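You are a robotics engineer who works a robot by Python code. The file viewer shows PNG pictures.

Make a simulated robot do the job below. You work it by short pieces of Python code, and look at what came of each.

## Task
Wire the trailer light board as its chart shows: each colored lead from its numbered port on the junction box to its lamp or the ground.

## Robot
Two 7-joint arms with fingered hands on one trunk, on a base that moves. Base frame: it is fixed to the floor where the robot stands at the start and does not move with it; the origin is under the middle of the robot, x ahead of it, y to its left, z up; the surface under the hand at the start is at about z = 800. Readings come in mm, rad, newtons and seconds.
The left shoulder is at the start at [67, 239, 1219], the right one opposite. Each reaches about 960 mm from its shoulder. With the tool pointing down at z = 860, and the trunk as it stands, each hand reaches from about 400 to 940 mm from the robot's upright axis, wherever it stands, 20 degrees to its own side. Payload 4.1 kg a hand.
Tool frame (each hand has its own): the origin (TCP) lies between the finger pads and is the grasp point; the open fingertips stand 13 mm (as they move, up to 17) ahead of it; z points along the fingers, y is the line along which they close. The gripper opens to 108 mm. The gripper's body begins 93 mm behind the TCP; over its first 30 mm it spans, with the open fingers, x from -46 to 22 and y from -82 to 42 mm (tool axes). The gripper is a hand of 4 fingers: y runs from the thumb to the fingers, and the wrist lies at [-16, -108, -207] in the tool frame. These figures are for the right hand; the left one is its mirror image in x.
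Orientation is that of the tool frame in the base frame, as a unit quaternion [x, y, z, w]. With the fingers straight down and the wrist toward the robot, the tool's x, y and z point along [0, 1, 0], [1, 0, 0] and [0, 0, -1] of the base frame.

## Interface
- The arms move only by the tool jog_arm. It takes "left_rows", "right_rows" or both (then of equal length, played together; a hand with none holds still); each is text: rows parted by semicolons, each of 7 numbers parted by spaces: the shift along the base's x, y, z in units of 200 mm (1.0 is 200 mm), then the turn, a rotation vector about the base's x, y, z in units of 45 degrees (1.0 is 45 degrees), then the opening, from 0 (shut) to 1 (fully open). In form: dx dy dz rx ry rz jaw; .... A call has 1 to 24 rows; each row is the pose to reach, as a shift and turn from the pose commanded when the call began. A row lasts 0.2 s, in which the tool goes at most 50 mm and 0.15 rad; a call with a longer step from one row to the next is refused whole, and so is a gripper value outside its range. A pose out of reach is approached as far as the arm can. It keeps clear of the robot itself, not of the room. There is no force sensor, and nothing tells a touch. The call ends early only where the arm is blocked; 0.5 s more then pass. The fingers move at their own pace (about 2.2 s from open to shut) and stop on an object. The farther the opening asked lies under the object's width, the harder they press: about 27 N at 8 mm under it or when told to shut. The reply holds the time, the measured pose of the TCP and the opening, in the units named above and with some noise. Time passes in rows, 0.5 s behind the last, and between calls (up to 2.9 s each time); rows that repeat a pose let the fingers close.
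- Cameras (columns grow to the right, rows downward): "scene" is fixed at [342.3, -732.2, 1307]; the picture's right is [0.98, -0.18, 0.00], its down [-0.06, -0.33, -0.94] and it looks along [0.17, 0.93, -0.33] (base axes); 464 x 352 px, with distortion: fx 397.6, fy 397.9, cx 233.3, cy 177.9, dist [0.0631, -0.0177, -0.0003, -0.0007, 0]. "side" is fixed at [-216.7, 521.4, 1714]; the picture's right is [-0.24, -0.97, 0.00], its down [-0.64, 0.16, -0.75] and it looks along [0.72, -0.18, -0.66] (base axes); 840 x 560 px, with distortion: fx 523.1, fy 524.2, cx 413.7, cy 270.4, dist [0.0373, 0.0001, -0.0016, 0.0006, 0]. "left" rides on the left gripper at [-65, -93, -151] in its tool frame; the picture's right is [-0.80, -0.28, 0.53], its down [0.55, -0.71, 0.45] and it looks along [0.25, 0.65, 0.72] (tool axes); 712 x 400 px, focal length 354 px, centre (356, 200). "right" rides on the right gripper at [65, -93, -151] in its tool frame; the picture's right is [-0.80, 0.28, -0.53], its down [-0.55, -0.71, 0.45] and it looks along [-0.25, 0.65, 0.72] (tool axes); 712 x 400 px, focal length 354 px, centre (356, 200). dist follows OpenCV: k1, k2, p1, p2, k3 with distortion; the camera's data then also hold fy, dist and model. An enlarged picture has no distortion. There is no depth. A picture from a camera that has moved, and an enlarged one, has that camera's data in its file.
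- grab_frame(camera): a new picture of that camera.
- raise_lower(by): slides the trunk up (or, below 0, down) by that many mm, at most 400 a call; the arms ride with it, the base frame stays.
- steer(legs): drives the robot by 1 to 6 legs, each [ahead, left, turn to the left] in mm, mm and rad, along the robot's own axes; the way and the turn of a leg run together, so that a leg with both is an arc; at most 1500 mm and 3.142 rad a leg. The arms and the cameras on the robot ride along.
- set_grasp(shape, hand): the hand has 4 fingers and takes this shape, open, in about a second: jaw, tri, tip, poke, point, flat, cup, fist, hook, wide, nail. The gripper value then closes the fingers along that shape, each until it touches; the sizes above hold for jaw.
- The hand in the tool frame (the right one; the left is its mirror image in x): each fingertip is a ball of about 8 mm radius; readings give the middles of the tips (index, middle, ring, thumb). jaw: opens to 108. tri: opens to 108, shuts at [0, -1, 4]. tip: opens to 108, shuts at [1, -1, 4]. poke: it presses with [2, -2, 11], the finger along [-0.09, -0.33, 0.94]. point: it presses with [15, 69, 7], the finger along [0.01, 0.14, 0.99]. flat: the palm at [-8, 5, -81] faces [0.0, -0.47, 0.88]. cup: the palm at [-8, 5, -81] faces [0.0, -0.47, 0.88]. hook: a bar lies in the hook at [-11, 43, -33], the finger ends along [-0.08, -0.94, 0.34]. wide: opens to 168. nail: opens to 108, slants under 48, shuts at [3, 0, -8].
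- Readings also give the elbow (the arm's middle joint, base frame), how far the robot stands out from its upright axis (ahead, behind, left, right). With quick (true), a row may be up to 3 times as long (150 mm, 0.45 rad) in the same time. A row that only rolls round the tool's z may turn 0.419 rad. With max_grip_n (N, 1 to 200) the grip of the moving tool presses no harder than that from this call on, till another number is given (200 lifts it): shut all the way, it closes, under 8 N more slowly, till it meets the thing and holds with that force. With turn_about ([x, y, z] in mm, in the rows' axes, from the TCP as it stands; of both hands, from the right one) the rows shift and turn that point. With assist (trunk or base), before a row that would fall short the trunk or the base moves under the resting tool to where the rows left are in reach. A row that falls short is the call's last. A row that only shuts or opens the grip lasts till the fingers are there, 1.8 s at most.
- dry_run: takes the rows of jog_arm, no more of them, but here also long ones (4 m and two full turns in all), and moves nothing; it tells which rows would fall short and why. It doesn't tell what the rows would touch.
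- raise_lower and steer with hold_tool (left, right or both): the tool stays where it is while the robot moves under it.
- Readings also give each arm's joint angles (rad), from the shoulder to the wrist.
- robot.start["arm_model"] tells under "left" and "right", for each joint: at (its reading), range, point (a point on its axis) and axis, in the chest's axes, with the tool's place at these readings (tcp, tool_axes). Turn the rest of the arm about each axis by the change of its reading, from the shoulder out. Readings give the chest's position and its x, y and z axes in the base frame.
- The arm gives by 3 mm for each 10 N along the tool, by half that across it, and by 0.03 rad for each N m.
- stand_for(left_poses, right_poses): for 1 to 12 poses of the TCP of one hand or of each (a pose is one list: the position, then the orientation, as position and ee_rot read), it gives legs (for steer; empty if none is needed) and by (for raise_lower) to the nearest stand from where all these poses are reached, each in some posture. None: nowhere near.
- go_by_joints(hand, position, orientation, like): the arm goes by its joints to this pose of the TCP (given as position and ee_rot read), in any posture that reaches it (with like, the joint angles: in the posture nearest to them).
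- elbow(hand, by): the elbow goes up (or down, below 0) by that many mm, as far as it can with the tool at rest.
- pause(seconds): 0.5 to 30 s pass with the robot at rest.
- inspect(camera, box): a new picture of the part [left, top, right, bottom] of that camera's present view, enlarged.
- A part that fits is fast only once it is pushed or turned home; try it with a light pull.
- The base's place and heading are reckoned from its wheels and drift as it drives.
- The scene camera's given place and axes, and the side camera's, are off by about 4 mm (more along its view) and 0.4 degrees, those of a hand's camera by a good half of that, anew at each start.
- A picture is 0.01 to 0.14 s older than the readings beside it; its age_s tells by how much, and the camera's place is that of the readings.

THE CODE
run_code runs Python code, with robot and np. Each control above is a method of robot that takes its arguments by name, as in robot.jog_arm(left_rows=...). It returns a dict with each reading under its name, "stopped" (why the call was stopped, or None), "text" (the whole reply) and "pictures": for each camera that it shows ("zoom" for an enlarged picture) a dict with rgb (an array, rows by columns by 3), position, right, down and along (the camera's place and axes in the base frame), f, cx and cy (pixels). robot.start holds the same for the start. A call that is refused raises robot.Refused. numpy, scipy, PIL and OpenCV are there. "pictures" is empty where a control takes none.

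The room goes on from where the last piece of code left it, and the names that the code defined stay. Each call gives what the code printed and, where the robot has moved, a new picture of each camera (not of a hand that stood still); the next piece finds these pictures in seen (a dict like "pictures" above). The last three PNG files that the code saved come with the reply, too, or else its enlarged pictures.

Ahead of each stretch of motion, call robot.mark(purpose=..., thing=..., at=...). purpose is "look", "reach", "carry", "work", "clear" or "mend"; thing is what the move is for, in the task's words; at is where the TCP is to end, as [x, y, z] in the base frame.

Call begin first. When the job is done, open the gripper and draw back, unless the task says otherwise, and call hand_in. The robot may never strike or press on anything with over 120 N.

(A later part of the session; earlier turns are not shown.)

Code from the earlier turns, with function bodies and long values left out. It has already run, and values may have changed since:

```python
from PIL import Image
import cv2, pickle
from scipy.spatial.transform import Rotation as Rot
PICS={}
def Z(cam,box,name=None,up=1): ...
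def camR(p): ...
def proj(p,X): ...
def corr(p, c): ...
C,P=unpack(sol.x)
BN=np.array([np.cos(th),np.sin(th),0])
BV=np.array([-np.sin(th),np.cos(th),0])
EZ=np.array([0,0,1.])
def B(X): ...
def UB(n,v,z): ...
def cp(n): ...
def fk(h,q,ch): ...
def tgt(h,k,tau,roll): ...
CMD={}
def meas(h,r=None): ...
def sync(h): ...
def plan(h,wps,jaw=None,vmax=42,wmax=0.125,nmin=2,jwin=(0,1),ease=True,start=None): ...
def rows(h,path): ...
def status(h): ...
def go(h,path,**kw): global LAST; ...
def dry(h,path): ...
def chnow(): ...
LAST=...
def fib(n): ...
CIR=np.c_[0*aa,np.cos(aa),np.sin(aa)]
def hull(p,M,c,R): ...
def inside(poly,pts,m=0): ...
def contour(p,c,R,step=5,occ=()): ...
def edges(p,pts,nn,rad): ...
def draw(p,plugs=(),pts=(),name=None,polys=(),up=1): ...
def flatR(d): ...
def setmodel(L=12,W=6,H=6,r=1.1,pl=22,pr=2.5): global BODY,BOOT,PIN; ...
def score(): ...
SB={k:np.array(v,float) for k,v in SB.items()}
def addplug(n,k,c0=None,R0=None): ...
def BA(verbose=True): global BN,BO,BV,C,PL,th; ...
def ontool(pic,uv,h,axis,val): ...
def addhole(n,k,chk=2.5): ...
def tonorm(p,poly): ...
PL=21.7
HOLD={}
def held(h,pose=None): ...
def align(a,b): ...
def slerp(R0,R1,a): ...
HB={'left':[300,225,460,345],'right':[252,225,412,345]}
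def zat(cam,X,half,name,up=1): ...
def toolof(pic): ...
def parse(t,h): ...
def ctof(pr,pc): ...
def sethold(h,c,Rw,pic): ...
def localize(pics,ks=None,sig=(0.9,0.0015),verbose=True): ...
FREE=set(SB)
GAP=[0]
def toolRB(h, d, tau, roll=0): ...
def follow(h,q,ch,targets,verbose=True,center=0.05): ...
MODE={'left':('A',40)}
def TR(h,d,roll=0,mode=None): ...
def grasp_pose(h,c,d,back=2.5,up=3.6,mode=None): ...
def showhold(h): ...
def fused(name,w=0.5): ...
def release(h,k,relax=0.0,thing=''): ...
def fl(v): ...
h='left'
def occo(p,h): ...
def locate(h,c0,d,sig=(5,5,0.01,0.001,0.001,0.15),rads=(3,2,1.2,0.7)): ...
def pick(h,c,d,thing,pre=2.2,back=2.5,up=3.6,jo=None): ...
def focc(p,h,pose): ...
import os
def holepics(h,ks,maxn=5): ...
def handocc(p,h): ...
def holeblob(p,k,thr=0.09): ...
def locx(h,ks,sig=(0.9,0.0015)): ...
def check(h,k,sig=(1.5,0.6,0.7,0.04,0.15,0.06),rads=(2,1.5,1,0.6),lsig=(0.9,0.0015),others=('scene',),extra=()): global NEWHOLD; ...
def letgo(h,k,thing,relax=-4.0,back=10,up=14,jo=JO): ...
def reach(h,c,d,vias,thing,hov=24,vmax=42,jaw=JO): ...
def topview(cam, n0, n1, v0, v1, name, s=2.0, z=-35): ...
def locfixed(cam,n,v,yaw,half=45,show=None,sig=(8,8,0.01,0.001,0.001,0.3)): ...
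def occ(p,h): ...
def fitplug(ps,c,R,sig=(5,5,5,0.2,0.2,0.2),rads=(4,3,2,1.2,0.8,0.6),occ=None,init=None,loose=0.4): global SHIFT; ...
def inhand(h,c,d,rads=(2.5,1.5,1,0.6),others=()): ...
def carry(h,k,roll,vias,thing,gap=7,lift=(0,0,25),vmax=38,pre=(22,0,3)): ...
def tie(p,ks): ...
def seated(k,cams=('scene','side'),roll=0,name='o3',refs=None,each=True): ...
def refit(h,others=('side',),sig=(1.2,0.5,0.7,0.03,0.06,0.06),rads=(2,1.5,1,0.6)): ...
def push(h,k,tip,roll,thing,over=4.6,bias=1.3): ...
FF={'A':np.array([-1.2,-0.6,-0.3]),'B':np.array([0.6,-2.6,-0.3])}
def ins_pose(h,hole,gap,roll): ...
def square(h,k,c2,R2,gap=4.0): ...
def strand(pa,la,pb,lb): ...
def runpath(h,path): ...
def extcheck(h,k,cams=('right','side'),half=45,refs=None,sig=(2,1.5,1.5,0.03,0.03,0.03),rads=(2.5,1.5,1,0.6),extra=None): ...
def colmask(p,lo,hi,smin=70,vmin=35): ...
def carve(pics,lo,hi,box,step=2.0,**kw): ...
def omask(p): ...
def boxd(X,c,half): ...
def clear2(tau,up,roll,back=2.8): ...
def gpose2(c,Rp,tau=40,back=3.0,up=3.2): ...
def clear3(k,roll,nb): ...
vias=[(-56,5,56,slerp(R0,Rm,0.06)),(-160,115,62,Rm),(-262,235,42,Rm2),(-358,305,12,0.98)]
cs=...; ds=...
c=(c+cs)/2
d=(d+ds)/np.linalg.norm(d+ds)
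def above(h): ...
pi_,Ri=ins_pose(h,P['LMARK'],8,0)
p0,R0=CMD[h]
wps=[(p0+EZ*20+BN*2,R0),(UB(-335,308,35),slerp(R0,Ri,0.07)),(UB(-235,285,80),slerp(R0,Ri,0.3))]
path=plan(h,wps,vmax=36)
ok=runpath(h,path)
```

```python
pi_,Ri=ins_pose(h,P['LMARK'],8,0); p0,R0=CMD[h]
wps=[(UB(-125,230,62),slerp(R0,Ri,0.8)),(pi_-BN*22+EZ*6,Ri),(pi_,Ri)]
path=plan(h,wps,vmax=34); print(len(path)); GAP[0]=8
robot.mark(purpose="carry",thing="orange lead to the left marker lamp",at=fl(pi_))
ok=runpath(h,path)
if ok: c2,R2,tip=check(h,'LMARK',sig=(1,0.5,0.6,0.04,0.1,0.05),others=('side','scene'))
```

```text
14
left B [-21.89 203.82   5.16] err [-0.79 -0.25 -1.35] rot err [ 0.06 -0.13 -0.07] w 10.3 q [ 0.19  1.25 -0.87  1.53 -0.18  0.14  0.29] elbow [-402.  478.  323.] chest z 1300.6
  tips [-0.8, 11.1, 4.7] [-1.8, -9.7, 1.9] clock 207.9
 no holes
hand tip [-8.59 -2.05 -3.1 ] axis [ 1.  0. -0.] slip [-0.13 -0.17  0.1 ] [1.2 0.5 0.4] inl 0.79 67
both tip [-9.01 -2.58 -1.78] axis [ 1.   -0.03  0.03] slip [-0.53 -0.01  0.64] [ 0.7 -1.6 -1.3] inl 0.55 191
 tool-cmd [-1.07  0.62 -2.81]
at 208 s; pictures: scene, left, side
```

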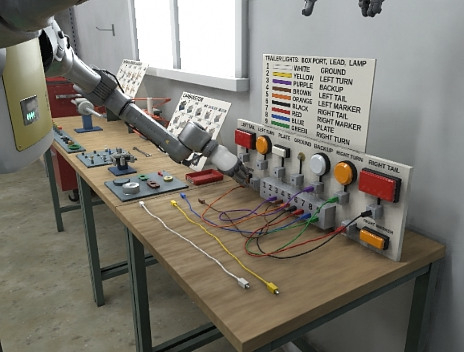

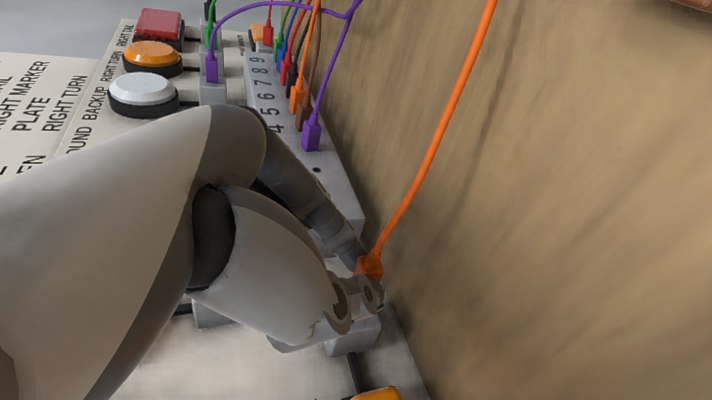

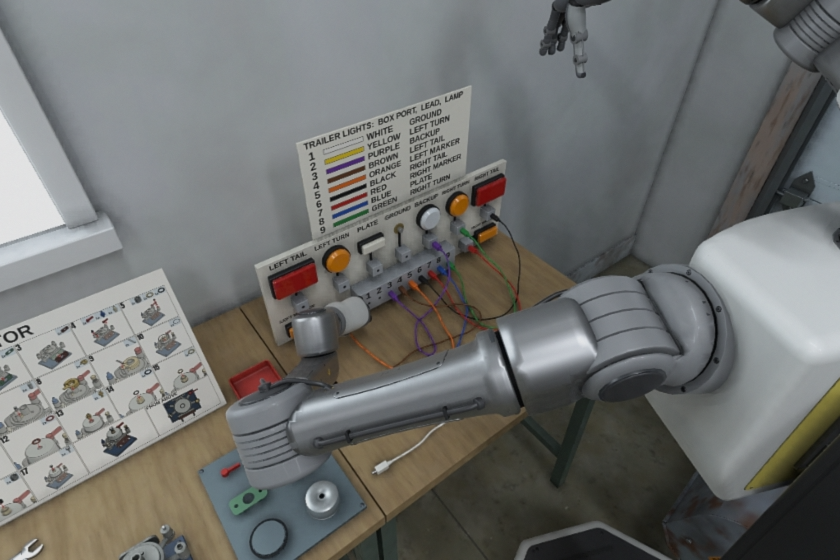

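```python
zat('scene',P['LMARK']-BN*10,45,'a1',2); zat('side',P['LMARK']-BN*10,45,'a2'); Z(h,[220,120,500,380],'a3',2)
```

```text
at 208 s; pictures: a1.png, a2.png, a3.png
```

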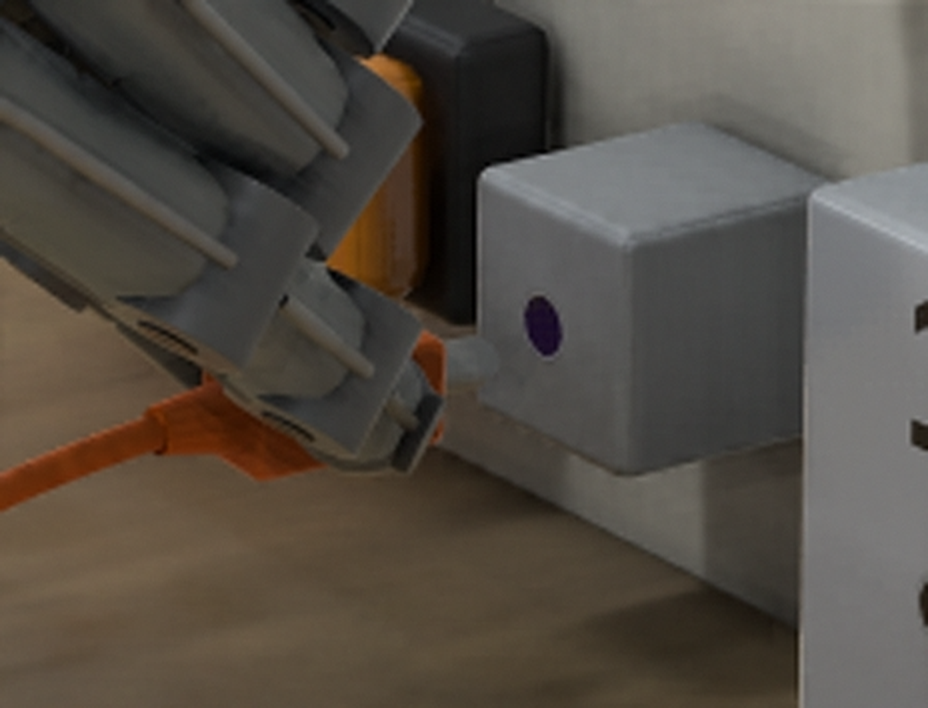

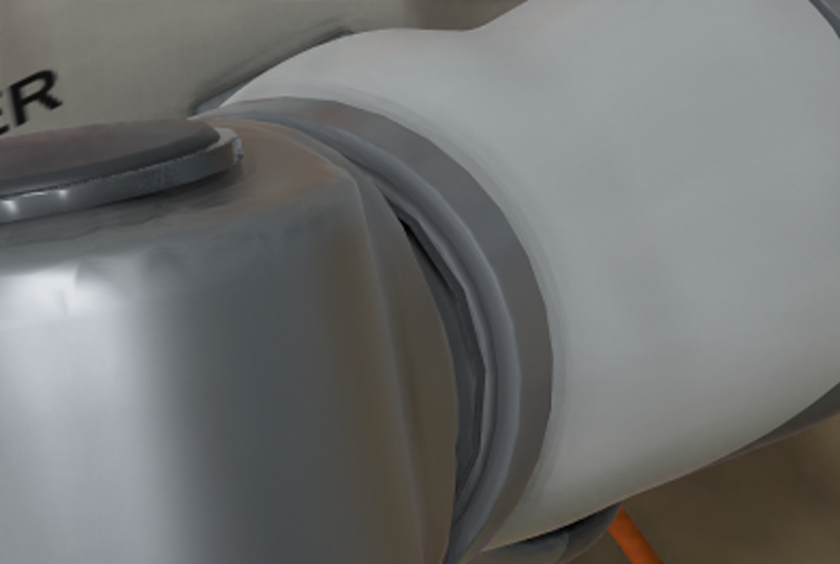

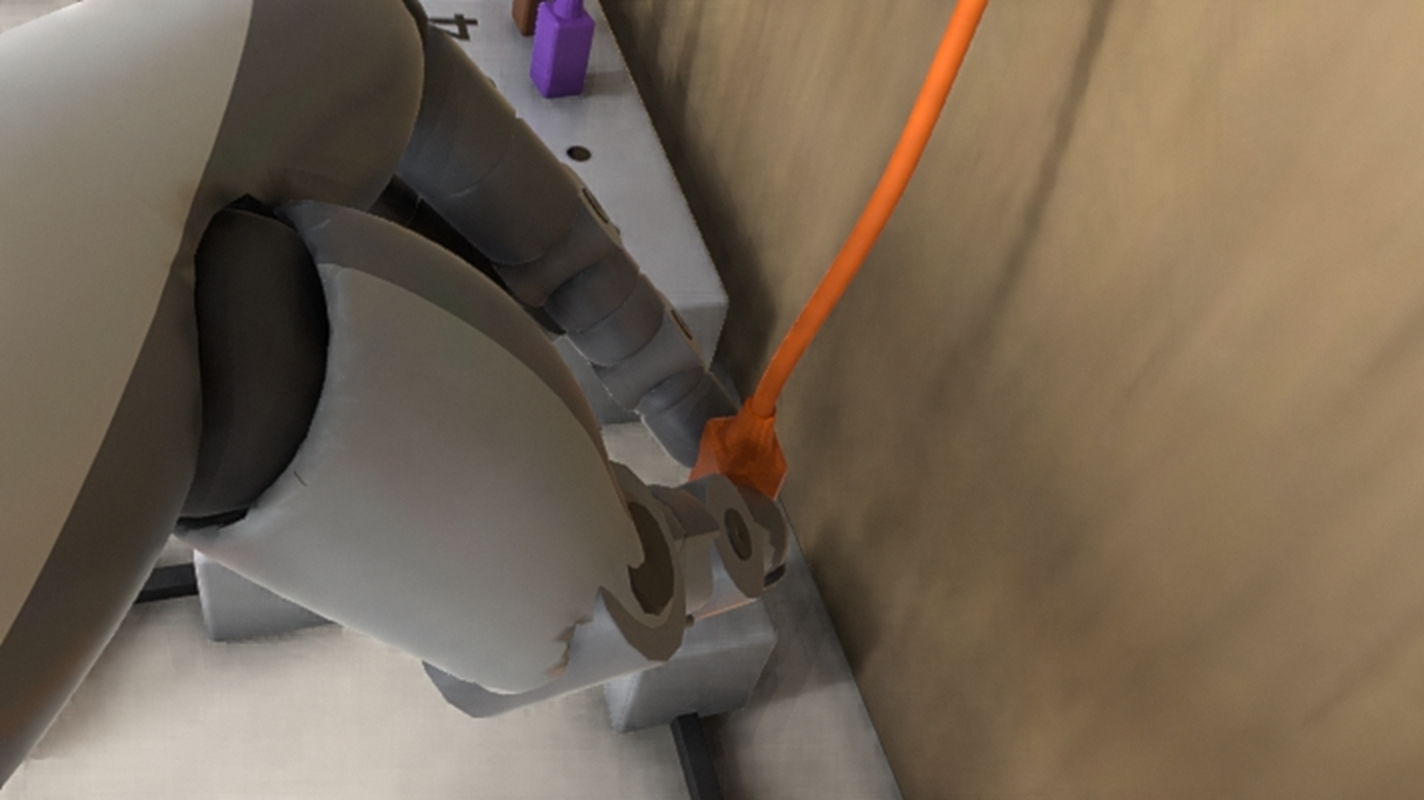

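```python
FORCE=[]
def holepics(h,ks,maxn=5):
    w=cp(Z(h,[0,0,712,400])); out=[]; cand=[]
    for k in ks:
        if (P[k]-w['position'])@w['along']<40: continue
        uv=proj(w,P[k])
        if not(12<uv[0,0]<700 and 12<uv[0,1]<388) or (k not in FORCE and any(inside(o,uv,4)[0] for o in handocc(w,h))): continue
        cand.append((np.linalg.norm(P[k]-CMD[h][0]),k,uv[0]))
    for _,k,(u,v) in sorted(cand,key=lambda t:t[0])[:maxn]:
        u=np.clip(u,60,652); v=np.clip(v,34,366); out.append((cp(Z(h,[u-60,v-34,u+60,v+34])),k))
    return out
FORCE=['p2']
for _ in range(2): c2,R2,tip=check(h,'LMARK',sig=(1,0.5,0.6,0.04,0.1,0.05),others=(),lsig=(1.5,0.0015))
HOLD[h]=NEWHOLD
def check2(h,k,cam='scene',refs=None,lsig=(1.5,0.0015),extra=()):
    # hand picture tied to its holes + one outside picture tied to the target hole
    Z(h,HB[h],'a'); x=locx(h,[q for q in FREE if q!=k or GAP[0]>3],lsig); pl=corr(cp('a'),x); os.remove('a.png')
    Rc=camR(pl).T@camR(cp('a')); p,R=toolof(PICS['a']); pose=(pl['position']+Rc@(p-cp('a')['position']),Rc@R)
    c,R=held(h,pose); tipn=B(c+R[:,0]*PL)[0]-SB[k][0]
    hid=lambda pp:[hull(pp,np.concatenate([[max(13.5,PL-tipn-2.5),0,0]+4*CIR,[PL+2,0,0]+4*CIR]),c,R)[0]] if tipn>-1.5 else []
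    zat(cam,P[k]-BN*10,45,'s_'); ps,info=tie(cp('s_'),refs or [k]); os.remove('s_.png'); print(' ',cam,info)
    c2,R2,i=fitplug([pl,ps],c,R,sig=(1.2,0.8,0.9,0.04,0.05,0.04),occ=[occ(pl,h)+hid(pl),focc(ps,h,pose)+hid(ps)+[np.array(e,float) for e in extra]],rads=(2.5,1.5,1,0.6),loose=0.5)
    tip=B(c2+R2[:,0]*PL)-SB[k]; sh=i['shift']@np.c_[BN,BV,EZ]
    print('tip (hand)',tip,'tip (%s)'%cam,tip+sh,'axis',R2[:,0]@np.c_[BN,BV,EZ],'inl',round(i['inl'],2),i['n'])
    ims=[draw(pl,[(c2,R2)],pts=[P[k]],up=2)[100:740,250:1150],draw(ps,[(c2+i['shift'],R2)],pts=[P[k]],up=2)]
    Image.fromarray(np.hstack([cv2.resize(m,None,fx=520/m.shape[0],fy=520/m.shape[0]) for m in ims])).save('o2.png')
    return c2+i['shift'],R2,tip+sh
c2,R2,tip=check2(h,'LMARK')
```

```text
loc ['p2'] [-1.18  2.59  0.01] [-0.02 -0.01 -0.  ] res 0.01
hand tip [-6.38 -0.63 -1.8 ] axis [ 1.  0. -0.] slip [-0.14 -0.16  0.1 ] [1.2 0.5 0.4] inl 0.78 68
 tool-cmd [ 1.14  2.05 -1.53]
 loc ['p2'] [-1.18  2.59  0.01] [-0.02 -0.01 -0.  ] res 0.01
hand tip [-6.37 -0.62 -1.81] axis [ 1.  0. -0.] slip [-0.13 -0.16  0.1 ] [1.2 0.5 0.4] inl 0.78 68
 tool-cmd [ 1.14  2.05 -1.53]
 loc ['p2'] [-1.18  2.59  0.01] [-0.02 -0.01 -0.  ] res 0.01
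  scene [('LMARK', array([-0.3,  0.2]))]
tip (hand) [-6.66  0.27 -0.74] tip (scene) [-6.83  0.4  -0.69] axis [1.   0.03 0.03] inl 0.76 147
at 208 s; pictures: o1.png, o2.png
```

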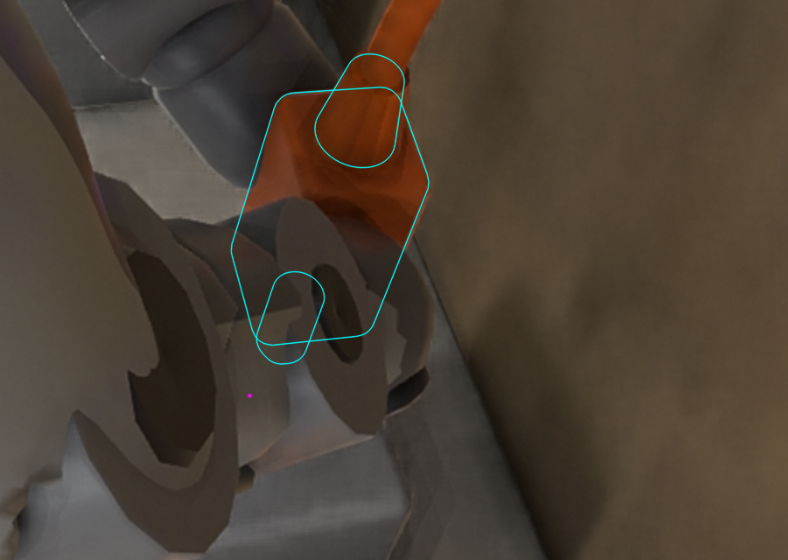

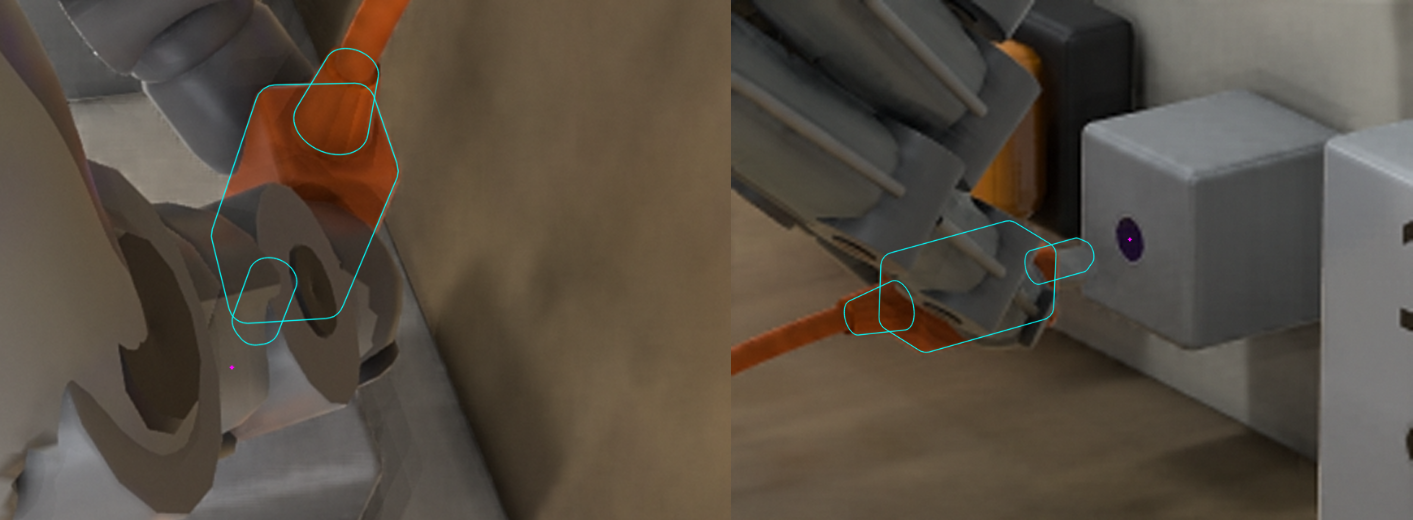

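```python
c2,R2,tip=check(h,'LMARK',sig=(0.5,0.3,0.3,0.02,0.03,0.03),others=(),lsig=(1.5,0.0015))
zat('scene',P['LMARK']-BN*10,22,'s_'); ps,info=tie(cp('s_'),['LMARK']); os.remove('s_.png')
im=draw(ps,[(c2,R2)],pts=[P['LMARK']],up=2); raw=cv2.resize(ps['rgb'],None,fx=2,fy=2,interpolation=cv2.INTER_CUBIC)
raw=np.clip((raw.astype(float)-30)*2.2,0,255).astype(np.uint8)
Image.fromarray(np.hstack([im,raw])).save('o2.png')
```

```text
loc ['p2'] [-1.18  2.59  0.01] [-0.02 -0.01 -0.  ] res 0.01
hand tip [-6.36 -0.63 -1.82] axis [ 1.  0. -0.] slip [ 0.01 -0.02 -0.01] [0.2 0.  0. ] inl 0.79 68
 tool-cmd [ 1.14  2.05 -1.53]
at 208 s; pictures: o1.png, o2.png
```

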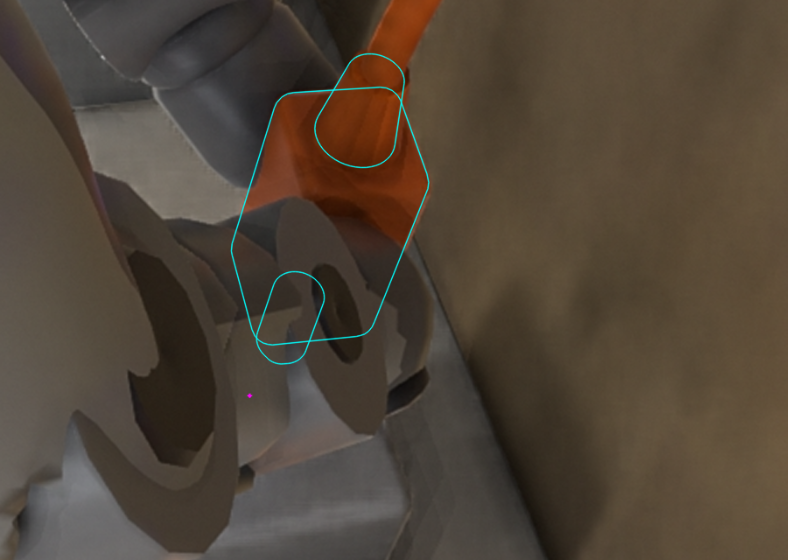

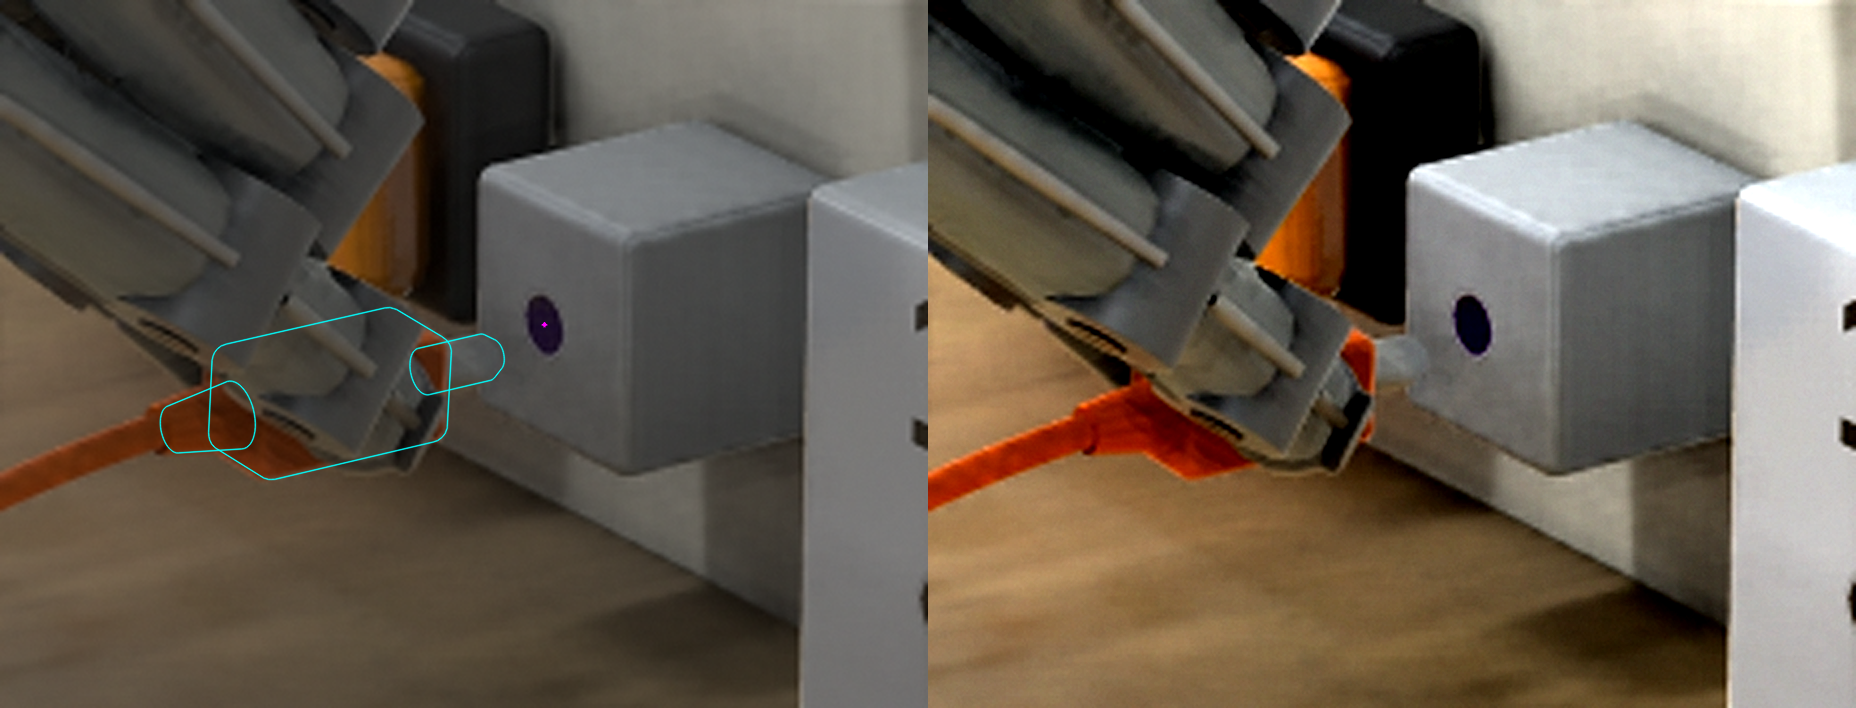

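```python
tip=np.array([-6.8,-0.3,-1.6])
ok=push(h,'LMARK',tip,0,"orange plug into the left marker socket",over=4.5,bias=1.2)
c2,R2,tip=check(h,'LMARK',sig=(2,0.6,0.7,0.04,0.1,0.06),others=('scene',),lsig=(1.5,0.0015))
```

```text
left B [ -3.44 204.63   7.06] err [-3.64  0.26  0.15] rot err [-0.23  0.08 -0.05] w 10.2 q [ 0.26  1.25 -0.92  1.47 -0.17  0.18  0.3 ] elbow [-385.  470.  329.] chest z 1300.4
  tips [-0.8, 11.1, 4.7] [-1.3, -9.5, 2.4] clock 209.6
 loc ['p2'] [-1.4   2.07  0.06] [-0.02 -0.02 -0.  ] res 0.01
hand tip [ 8.83 -0.23 -0.92] axis [ 1.    0.02 -0.01] slip [-1.46 -0.32  0.19] [1.4 0.2 0.8] inl 0.78 72
both tip [ 8.65  0.85 -0.04] axis [1.   0.05 0.01] slip [-1.62  0.09  0.49] [ 1.9 -1.2  2.7] inl 0.72 117
 tool-cmd [-3.46  2.19 -1.03]
at 210 s; pictures: scene, left, side, o1.png
```

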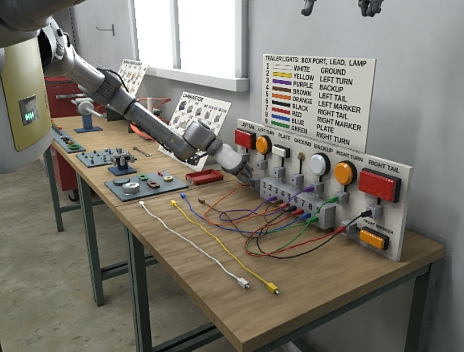

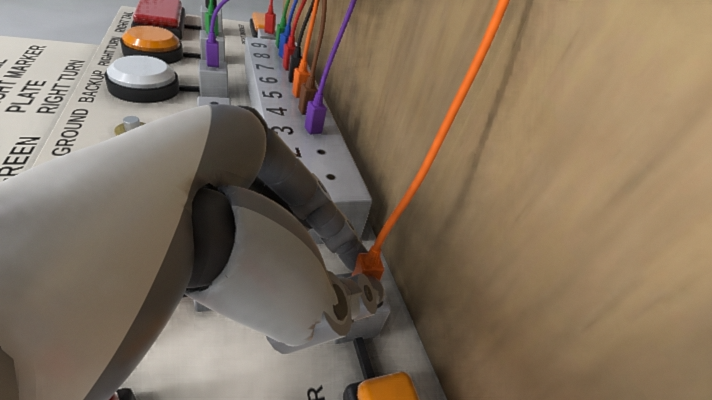

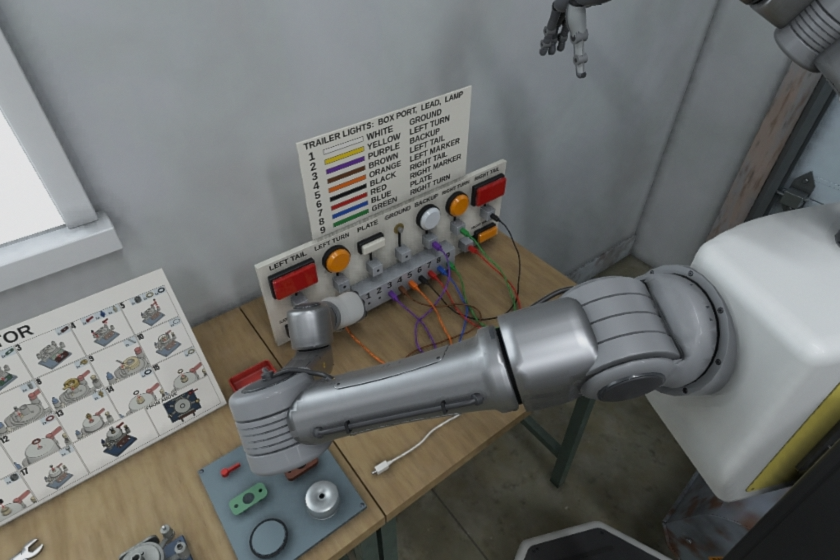

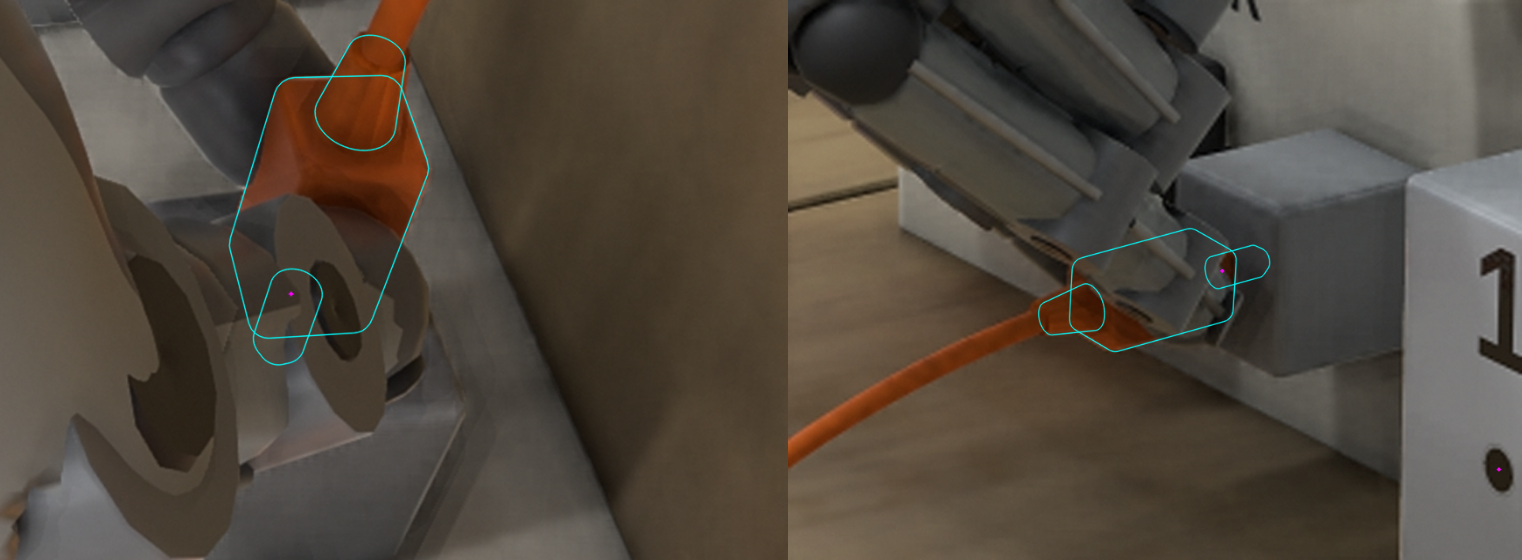

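```python
def depth(h,k,cam='scene',refs=None,roll=0,half=45,name='o2'):
    f=FF[MODE[h][0]]; pose=meas(h); c=P[k]-BN*12.5; R=Rot.from_rotvec(BN*np.radians(roll)).as_matrix()@flatR(BN)
    zat(cam,c,half,'s_'); p=cp('s_'); os.remove('s_.png')
    if refs: p,info=tie(p,refs); print(' ',info)
    o=focc(p,h,pose)+[hull(p,np.concatenate([[12.5,0,0]+4*CIR,[PL+2,0,0]+4*CIR]),c,R)[0]]
    c2,R2,i=fitplug([p],c,R,sig=(3,0.15,0.15,0.1,0.015,0.015),occ=[o],rads=(2,1.2,0.7))
    print(k,'depth %.2f'%(B(c2+R2[:,0]*PL)[0]-SB[k][0]),'off',i['x'][1:3],'inl',round(i['inl'],2),i['n'])
    im=draw(p,[(c2,R2)],up=2); raw=cv2.resize(p['rgb'],None,fx=2,fy=2,interpolation=cv2.INTER_CUBIC); raw=np.clip((raw.astype(float)-20)*2.2,0,255).astype(np.uint8)
    Image.fromarray(np.hstack([im,raw])).save(name+'.png')
depth(h,'LMARK',refs=['p1'],half=55)
```

```text
[('p1', array([-0.1,  0.6]))]
LMARK depth 8.77 off [-0.04 -0.08] inl 0.53 38
at 210 s; pictures: o2.png
```

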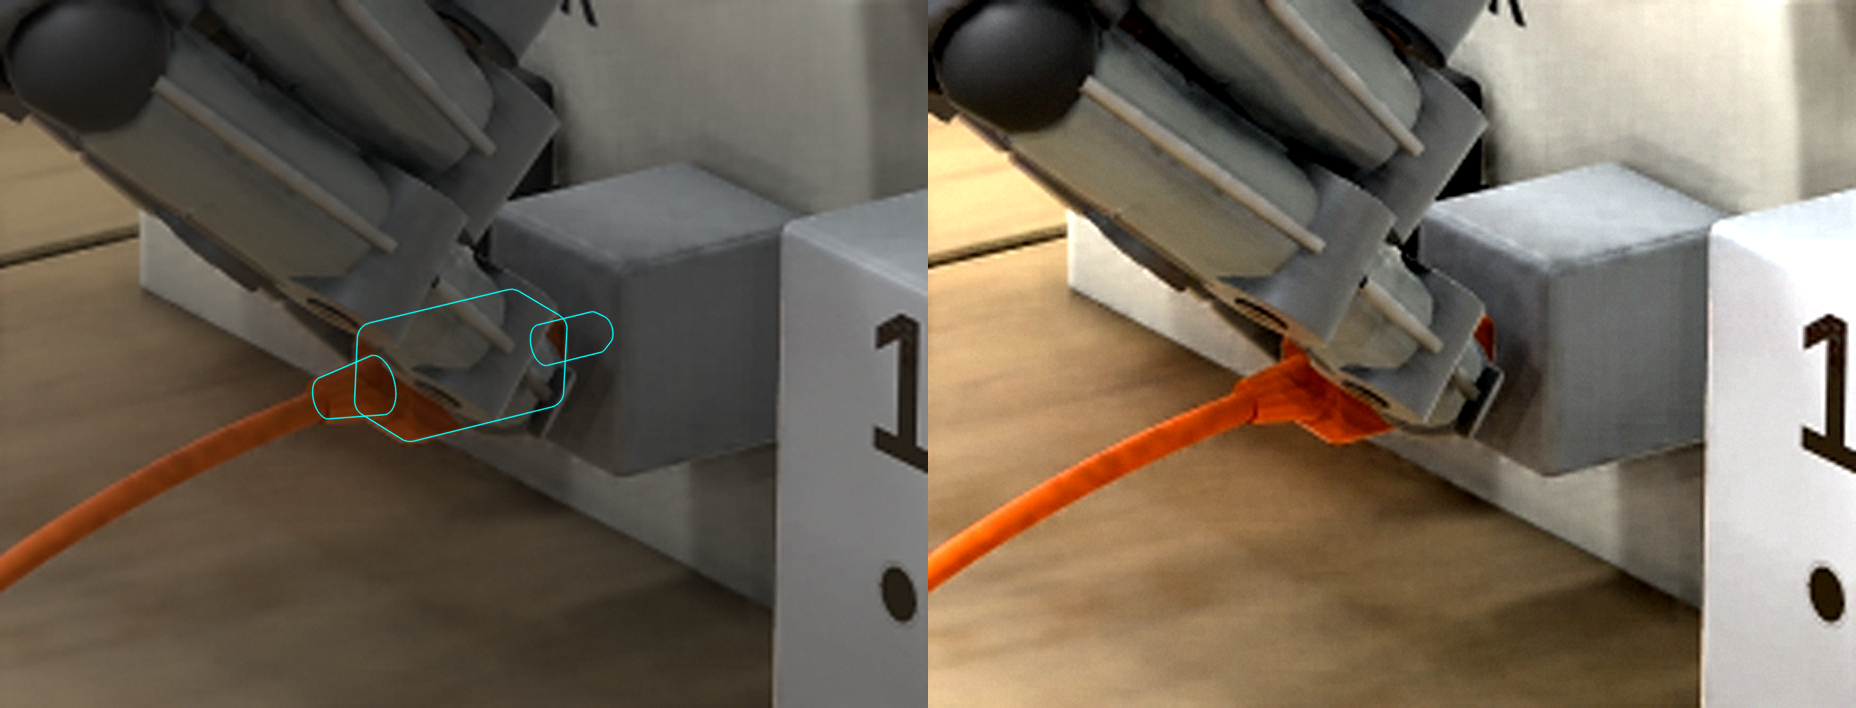

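```python
p0,R0=CMD[h]; p1=p0+BN*1.6-EZ*0.2
robot.mark(purpose="work",thing="orange plug into the left marker socket",at=fl(p1))
ok=go(h,[(p1,R0,0.0)])
c2,R2,tip=check(h,'LMARK',sig=(2,0.6,0.7,0.04,0.1,0.06),others=(),lsig=(1.5,0.0015))
depth(h,'LMARK',refs=['p1'],half=55)
```

```text
left B [ -2.14 204.63   6.56] err [-3.94  0.25 -0.15] rot err [-0.23  0.08 -0.05] w 10.3 q [ 0.26  1.24 -0.92  1.46 -0.17  0.18  0.3 ] elbow [-384.  468.  328.] chest z 1300.4
  tips [-0.8, 11.1, 4.7] [-1.3, -9.5, 2.4] clock 210.2
 loc ['p2'] [-1.16  3.95  0.11] [-0.02 -0.01 -0.  ] res 0.01
hand tip [ 9.89  0.02 -0.7 ] axis [ 1.    0.02 -0.02] slip [-1.55 -0.34  0.18] [1.4 0.9 0.8] inl 0.75 72
 tool-cmd [-3.92  2.41 -0.34]
  [('p1', array([-0.1,  0.7]))]
LMARK depth 10.31 off [-0.05 -0.11] inl 0.61 36
at 210 s; pictures: scene, side, o1.png, o2.png
```

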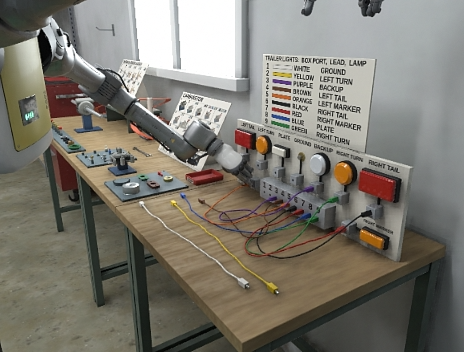

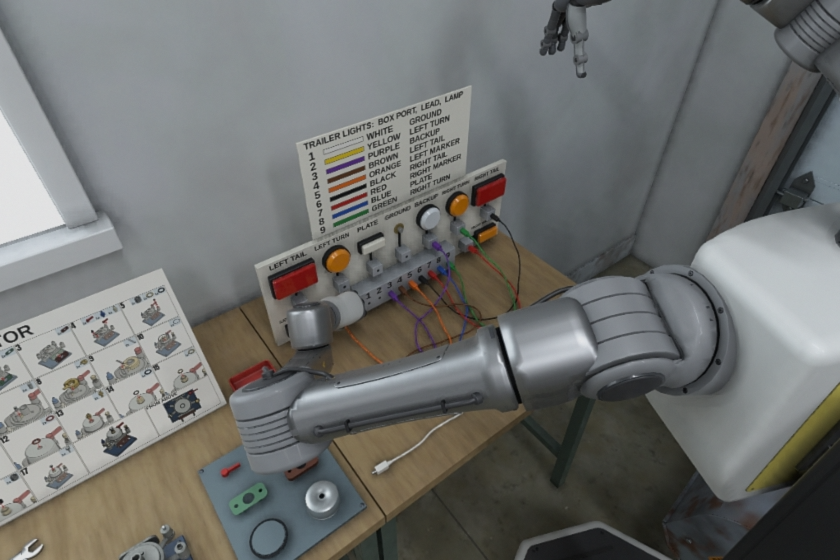

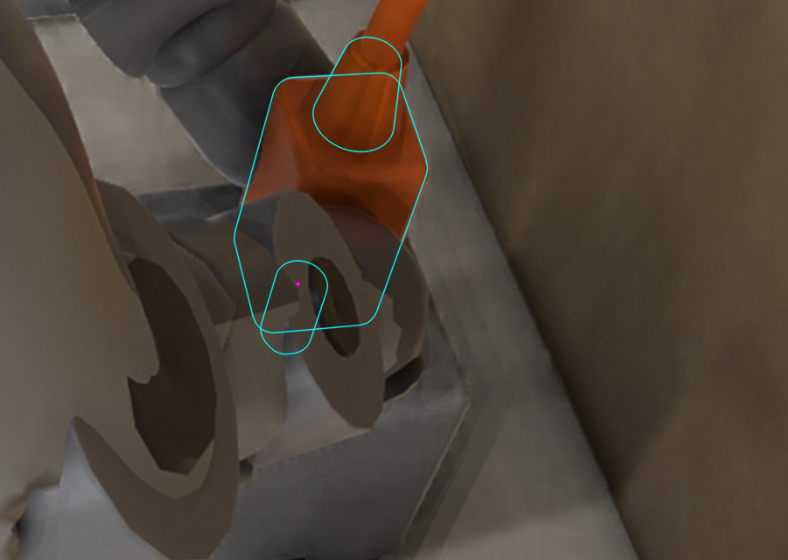

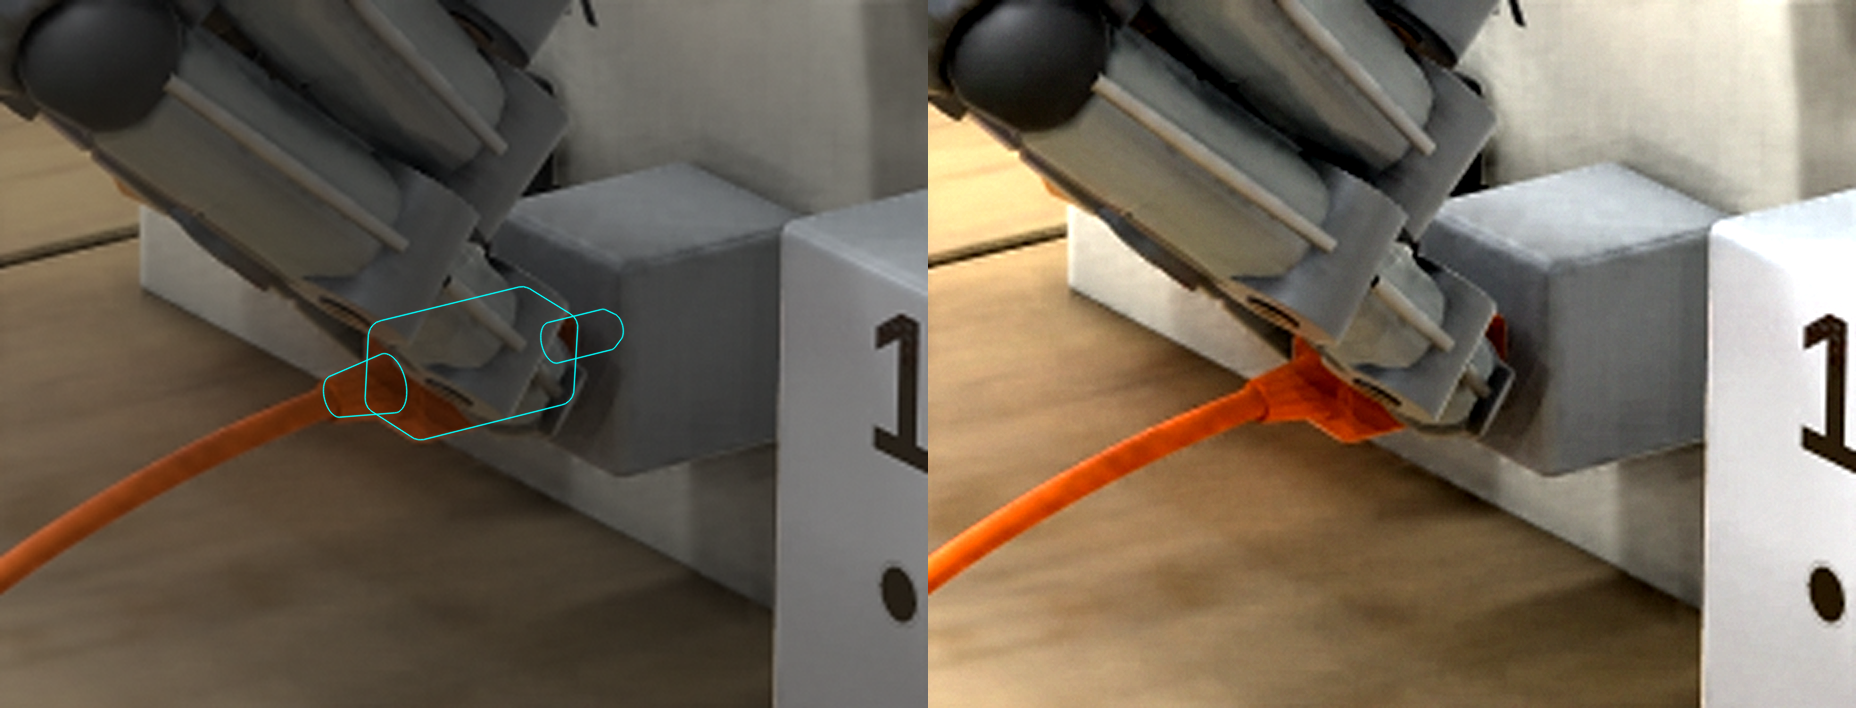

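```python
p0,R0=CMD[h]; p1=p0+BN*1.2-EZ*0.2
ok=go(h,[(p1,R0,0.0)])
c2,R2,tip=check(h,'LMARK',sig=(2,0.6,0.7,0.04,0.1,0.06),others=(),lsig=(1.5,0.0015))
depth(h,'LMARK',refs=['p1'],half=55)
```

```text
left B [ -1.84 204.83   6.46] err [-4.84  0.45 -0.05] rot err [-0.23  0.08 -0.05] w 10.1 q [ 0.27  1.24 -0.92  1.46 -0.17  0.18  0.3 ] elbow [-386.  470.  329.] chest z 1300.4
  tips [-0.8, 11.1, 4.7] [-1.3, -9.5, 2.4] clock 210.9
 loc ['p2'] [-1.23  3.92  0.1 ] [-0.02 -0.01 -0.  ] res 0.01
hand tip [ 9.96  0.17 -0.68] axis [ 1.    0.02 -0.02] slip [-1.67 -0.36  0.22] [1.4 0.9 0.7] inl 0.79 73
 tool-cmd [-4.93  2.63 -0.17]
  [('p1', array([-0.1,  0.6]))]
LMARK depth 10.35 off [-0.04 -0.08] inl 0.61 36
at 211 s; pictures: scene, side, o1.png, o2.png
```

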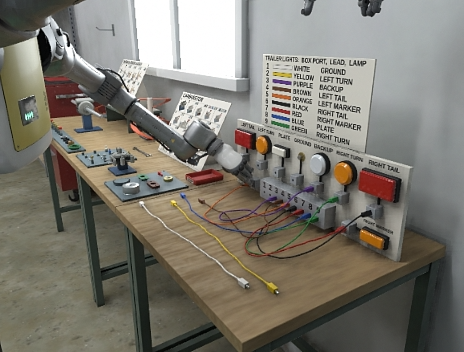

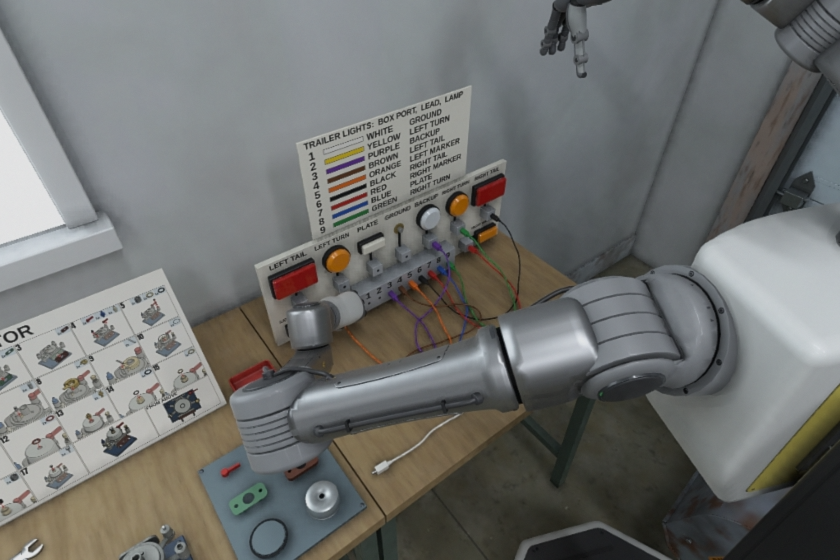

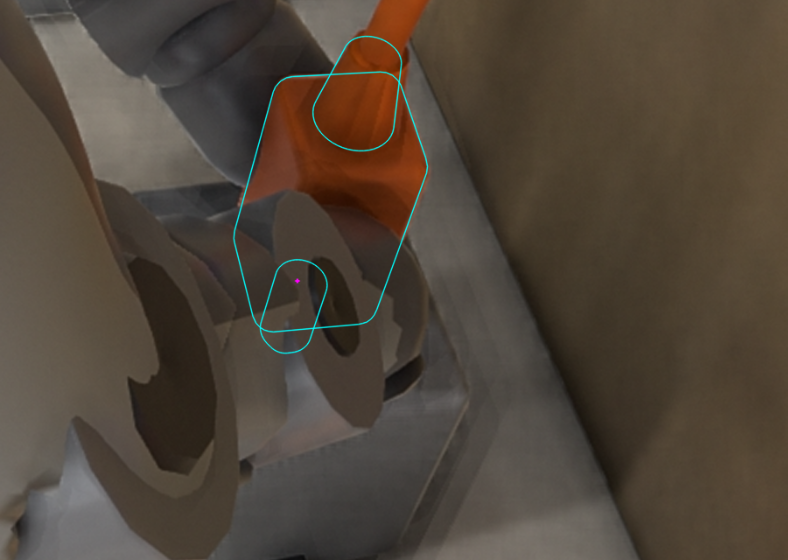

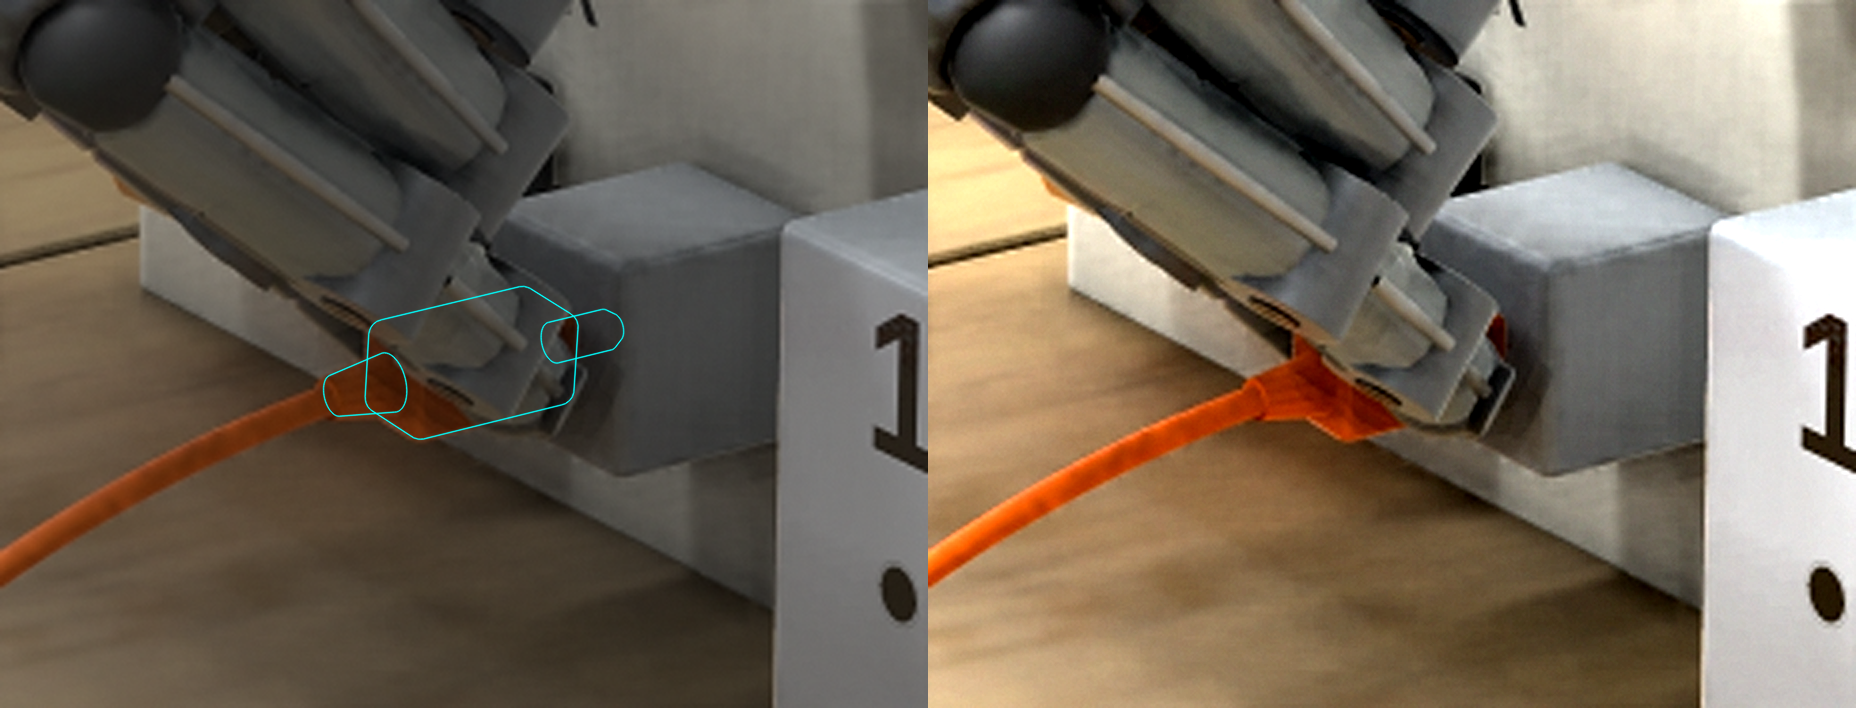

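```python
ok=letgo(h,'LMARK',"orange plug in the left marker socket",relax=-5.6,back=10,up=16)
FORCE=[]
depth(h,'LMARK',refs=['p1'],half=55)
Z('scene',[170,170,310,276],'a1',2)
```

```text
left B [-25.84 204.51  18.36] err [-2.31 -0.39  0.17] rot err [-0.11 -0.01 -0.02] w 24.9 q [ 0.18  1.29 -0.86  1.58 -0.18  0.13  0.3 ] elbow [-398.  487.  337.] chest z 1299.2
  tips [0.1, 18.8, 3.6] [0.2, -19.7, 2.8] clock 212.9
  [('p1', array([-0. ,  0.6]))]
LMARK depth 9.86 off [-0.1  -0.21] inl 0.75 89
at 213 s; pictures: scene, left, side, o2.png, a1.png
```

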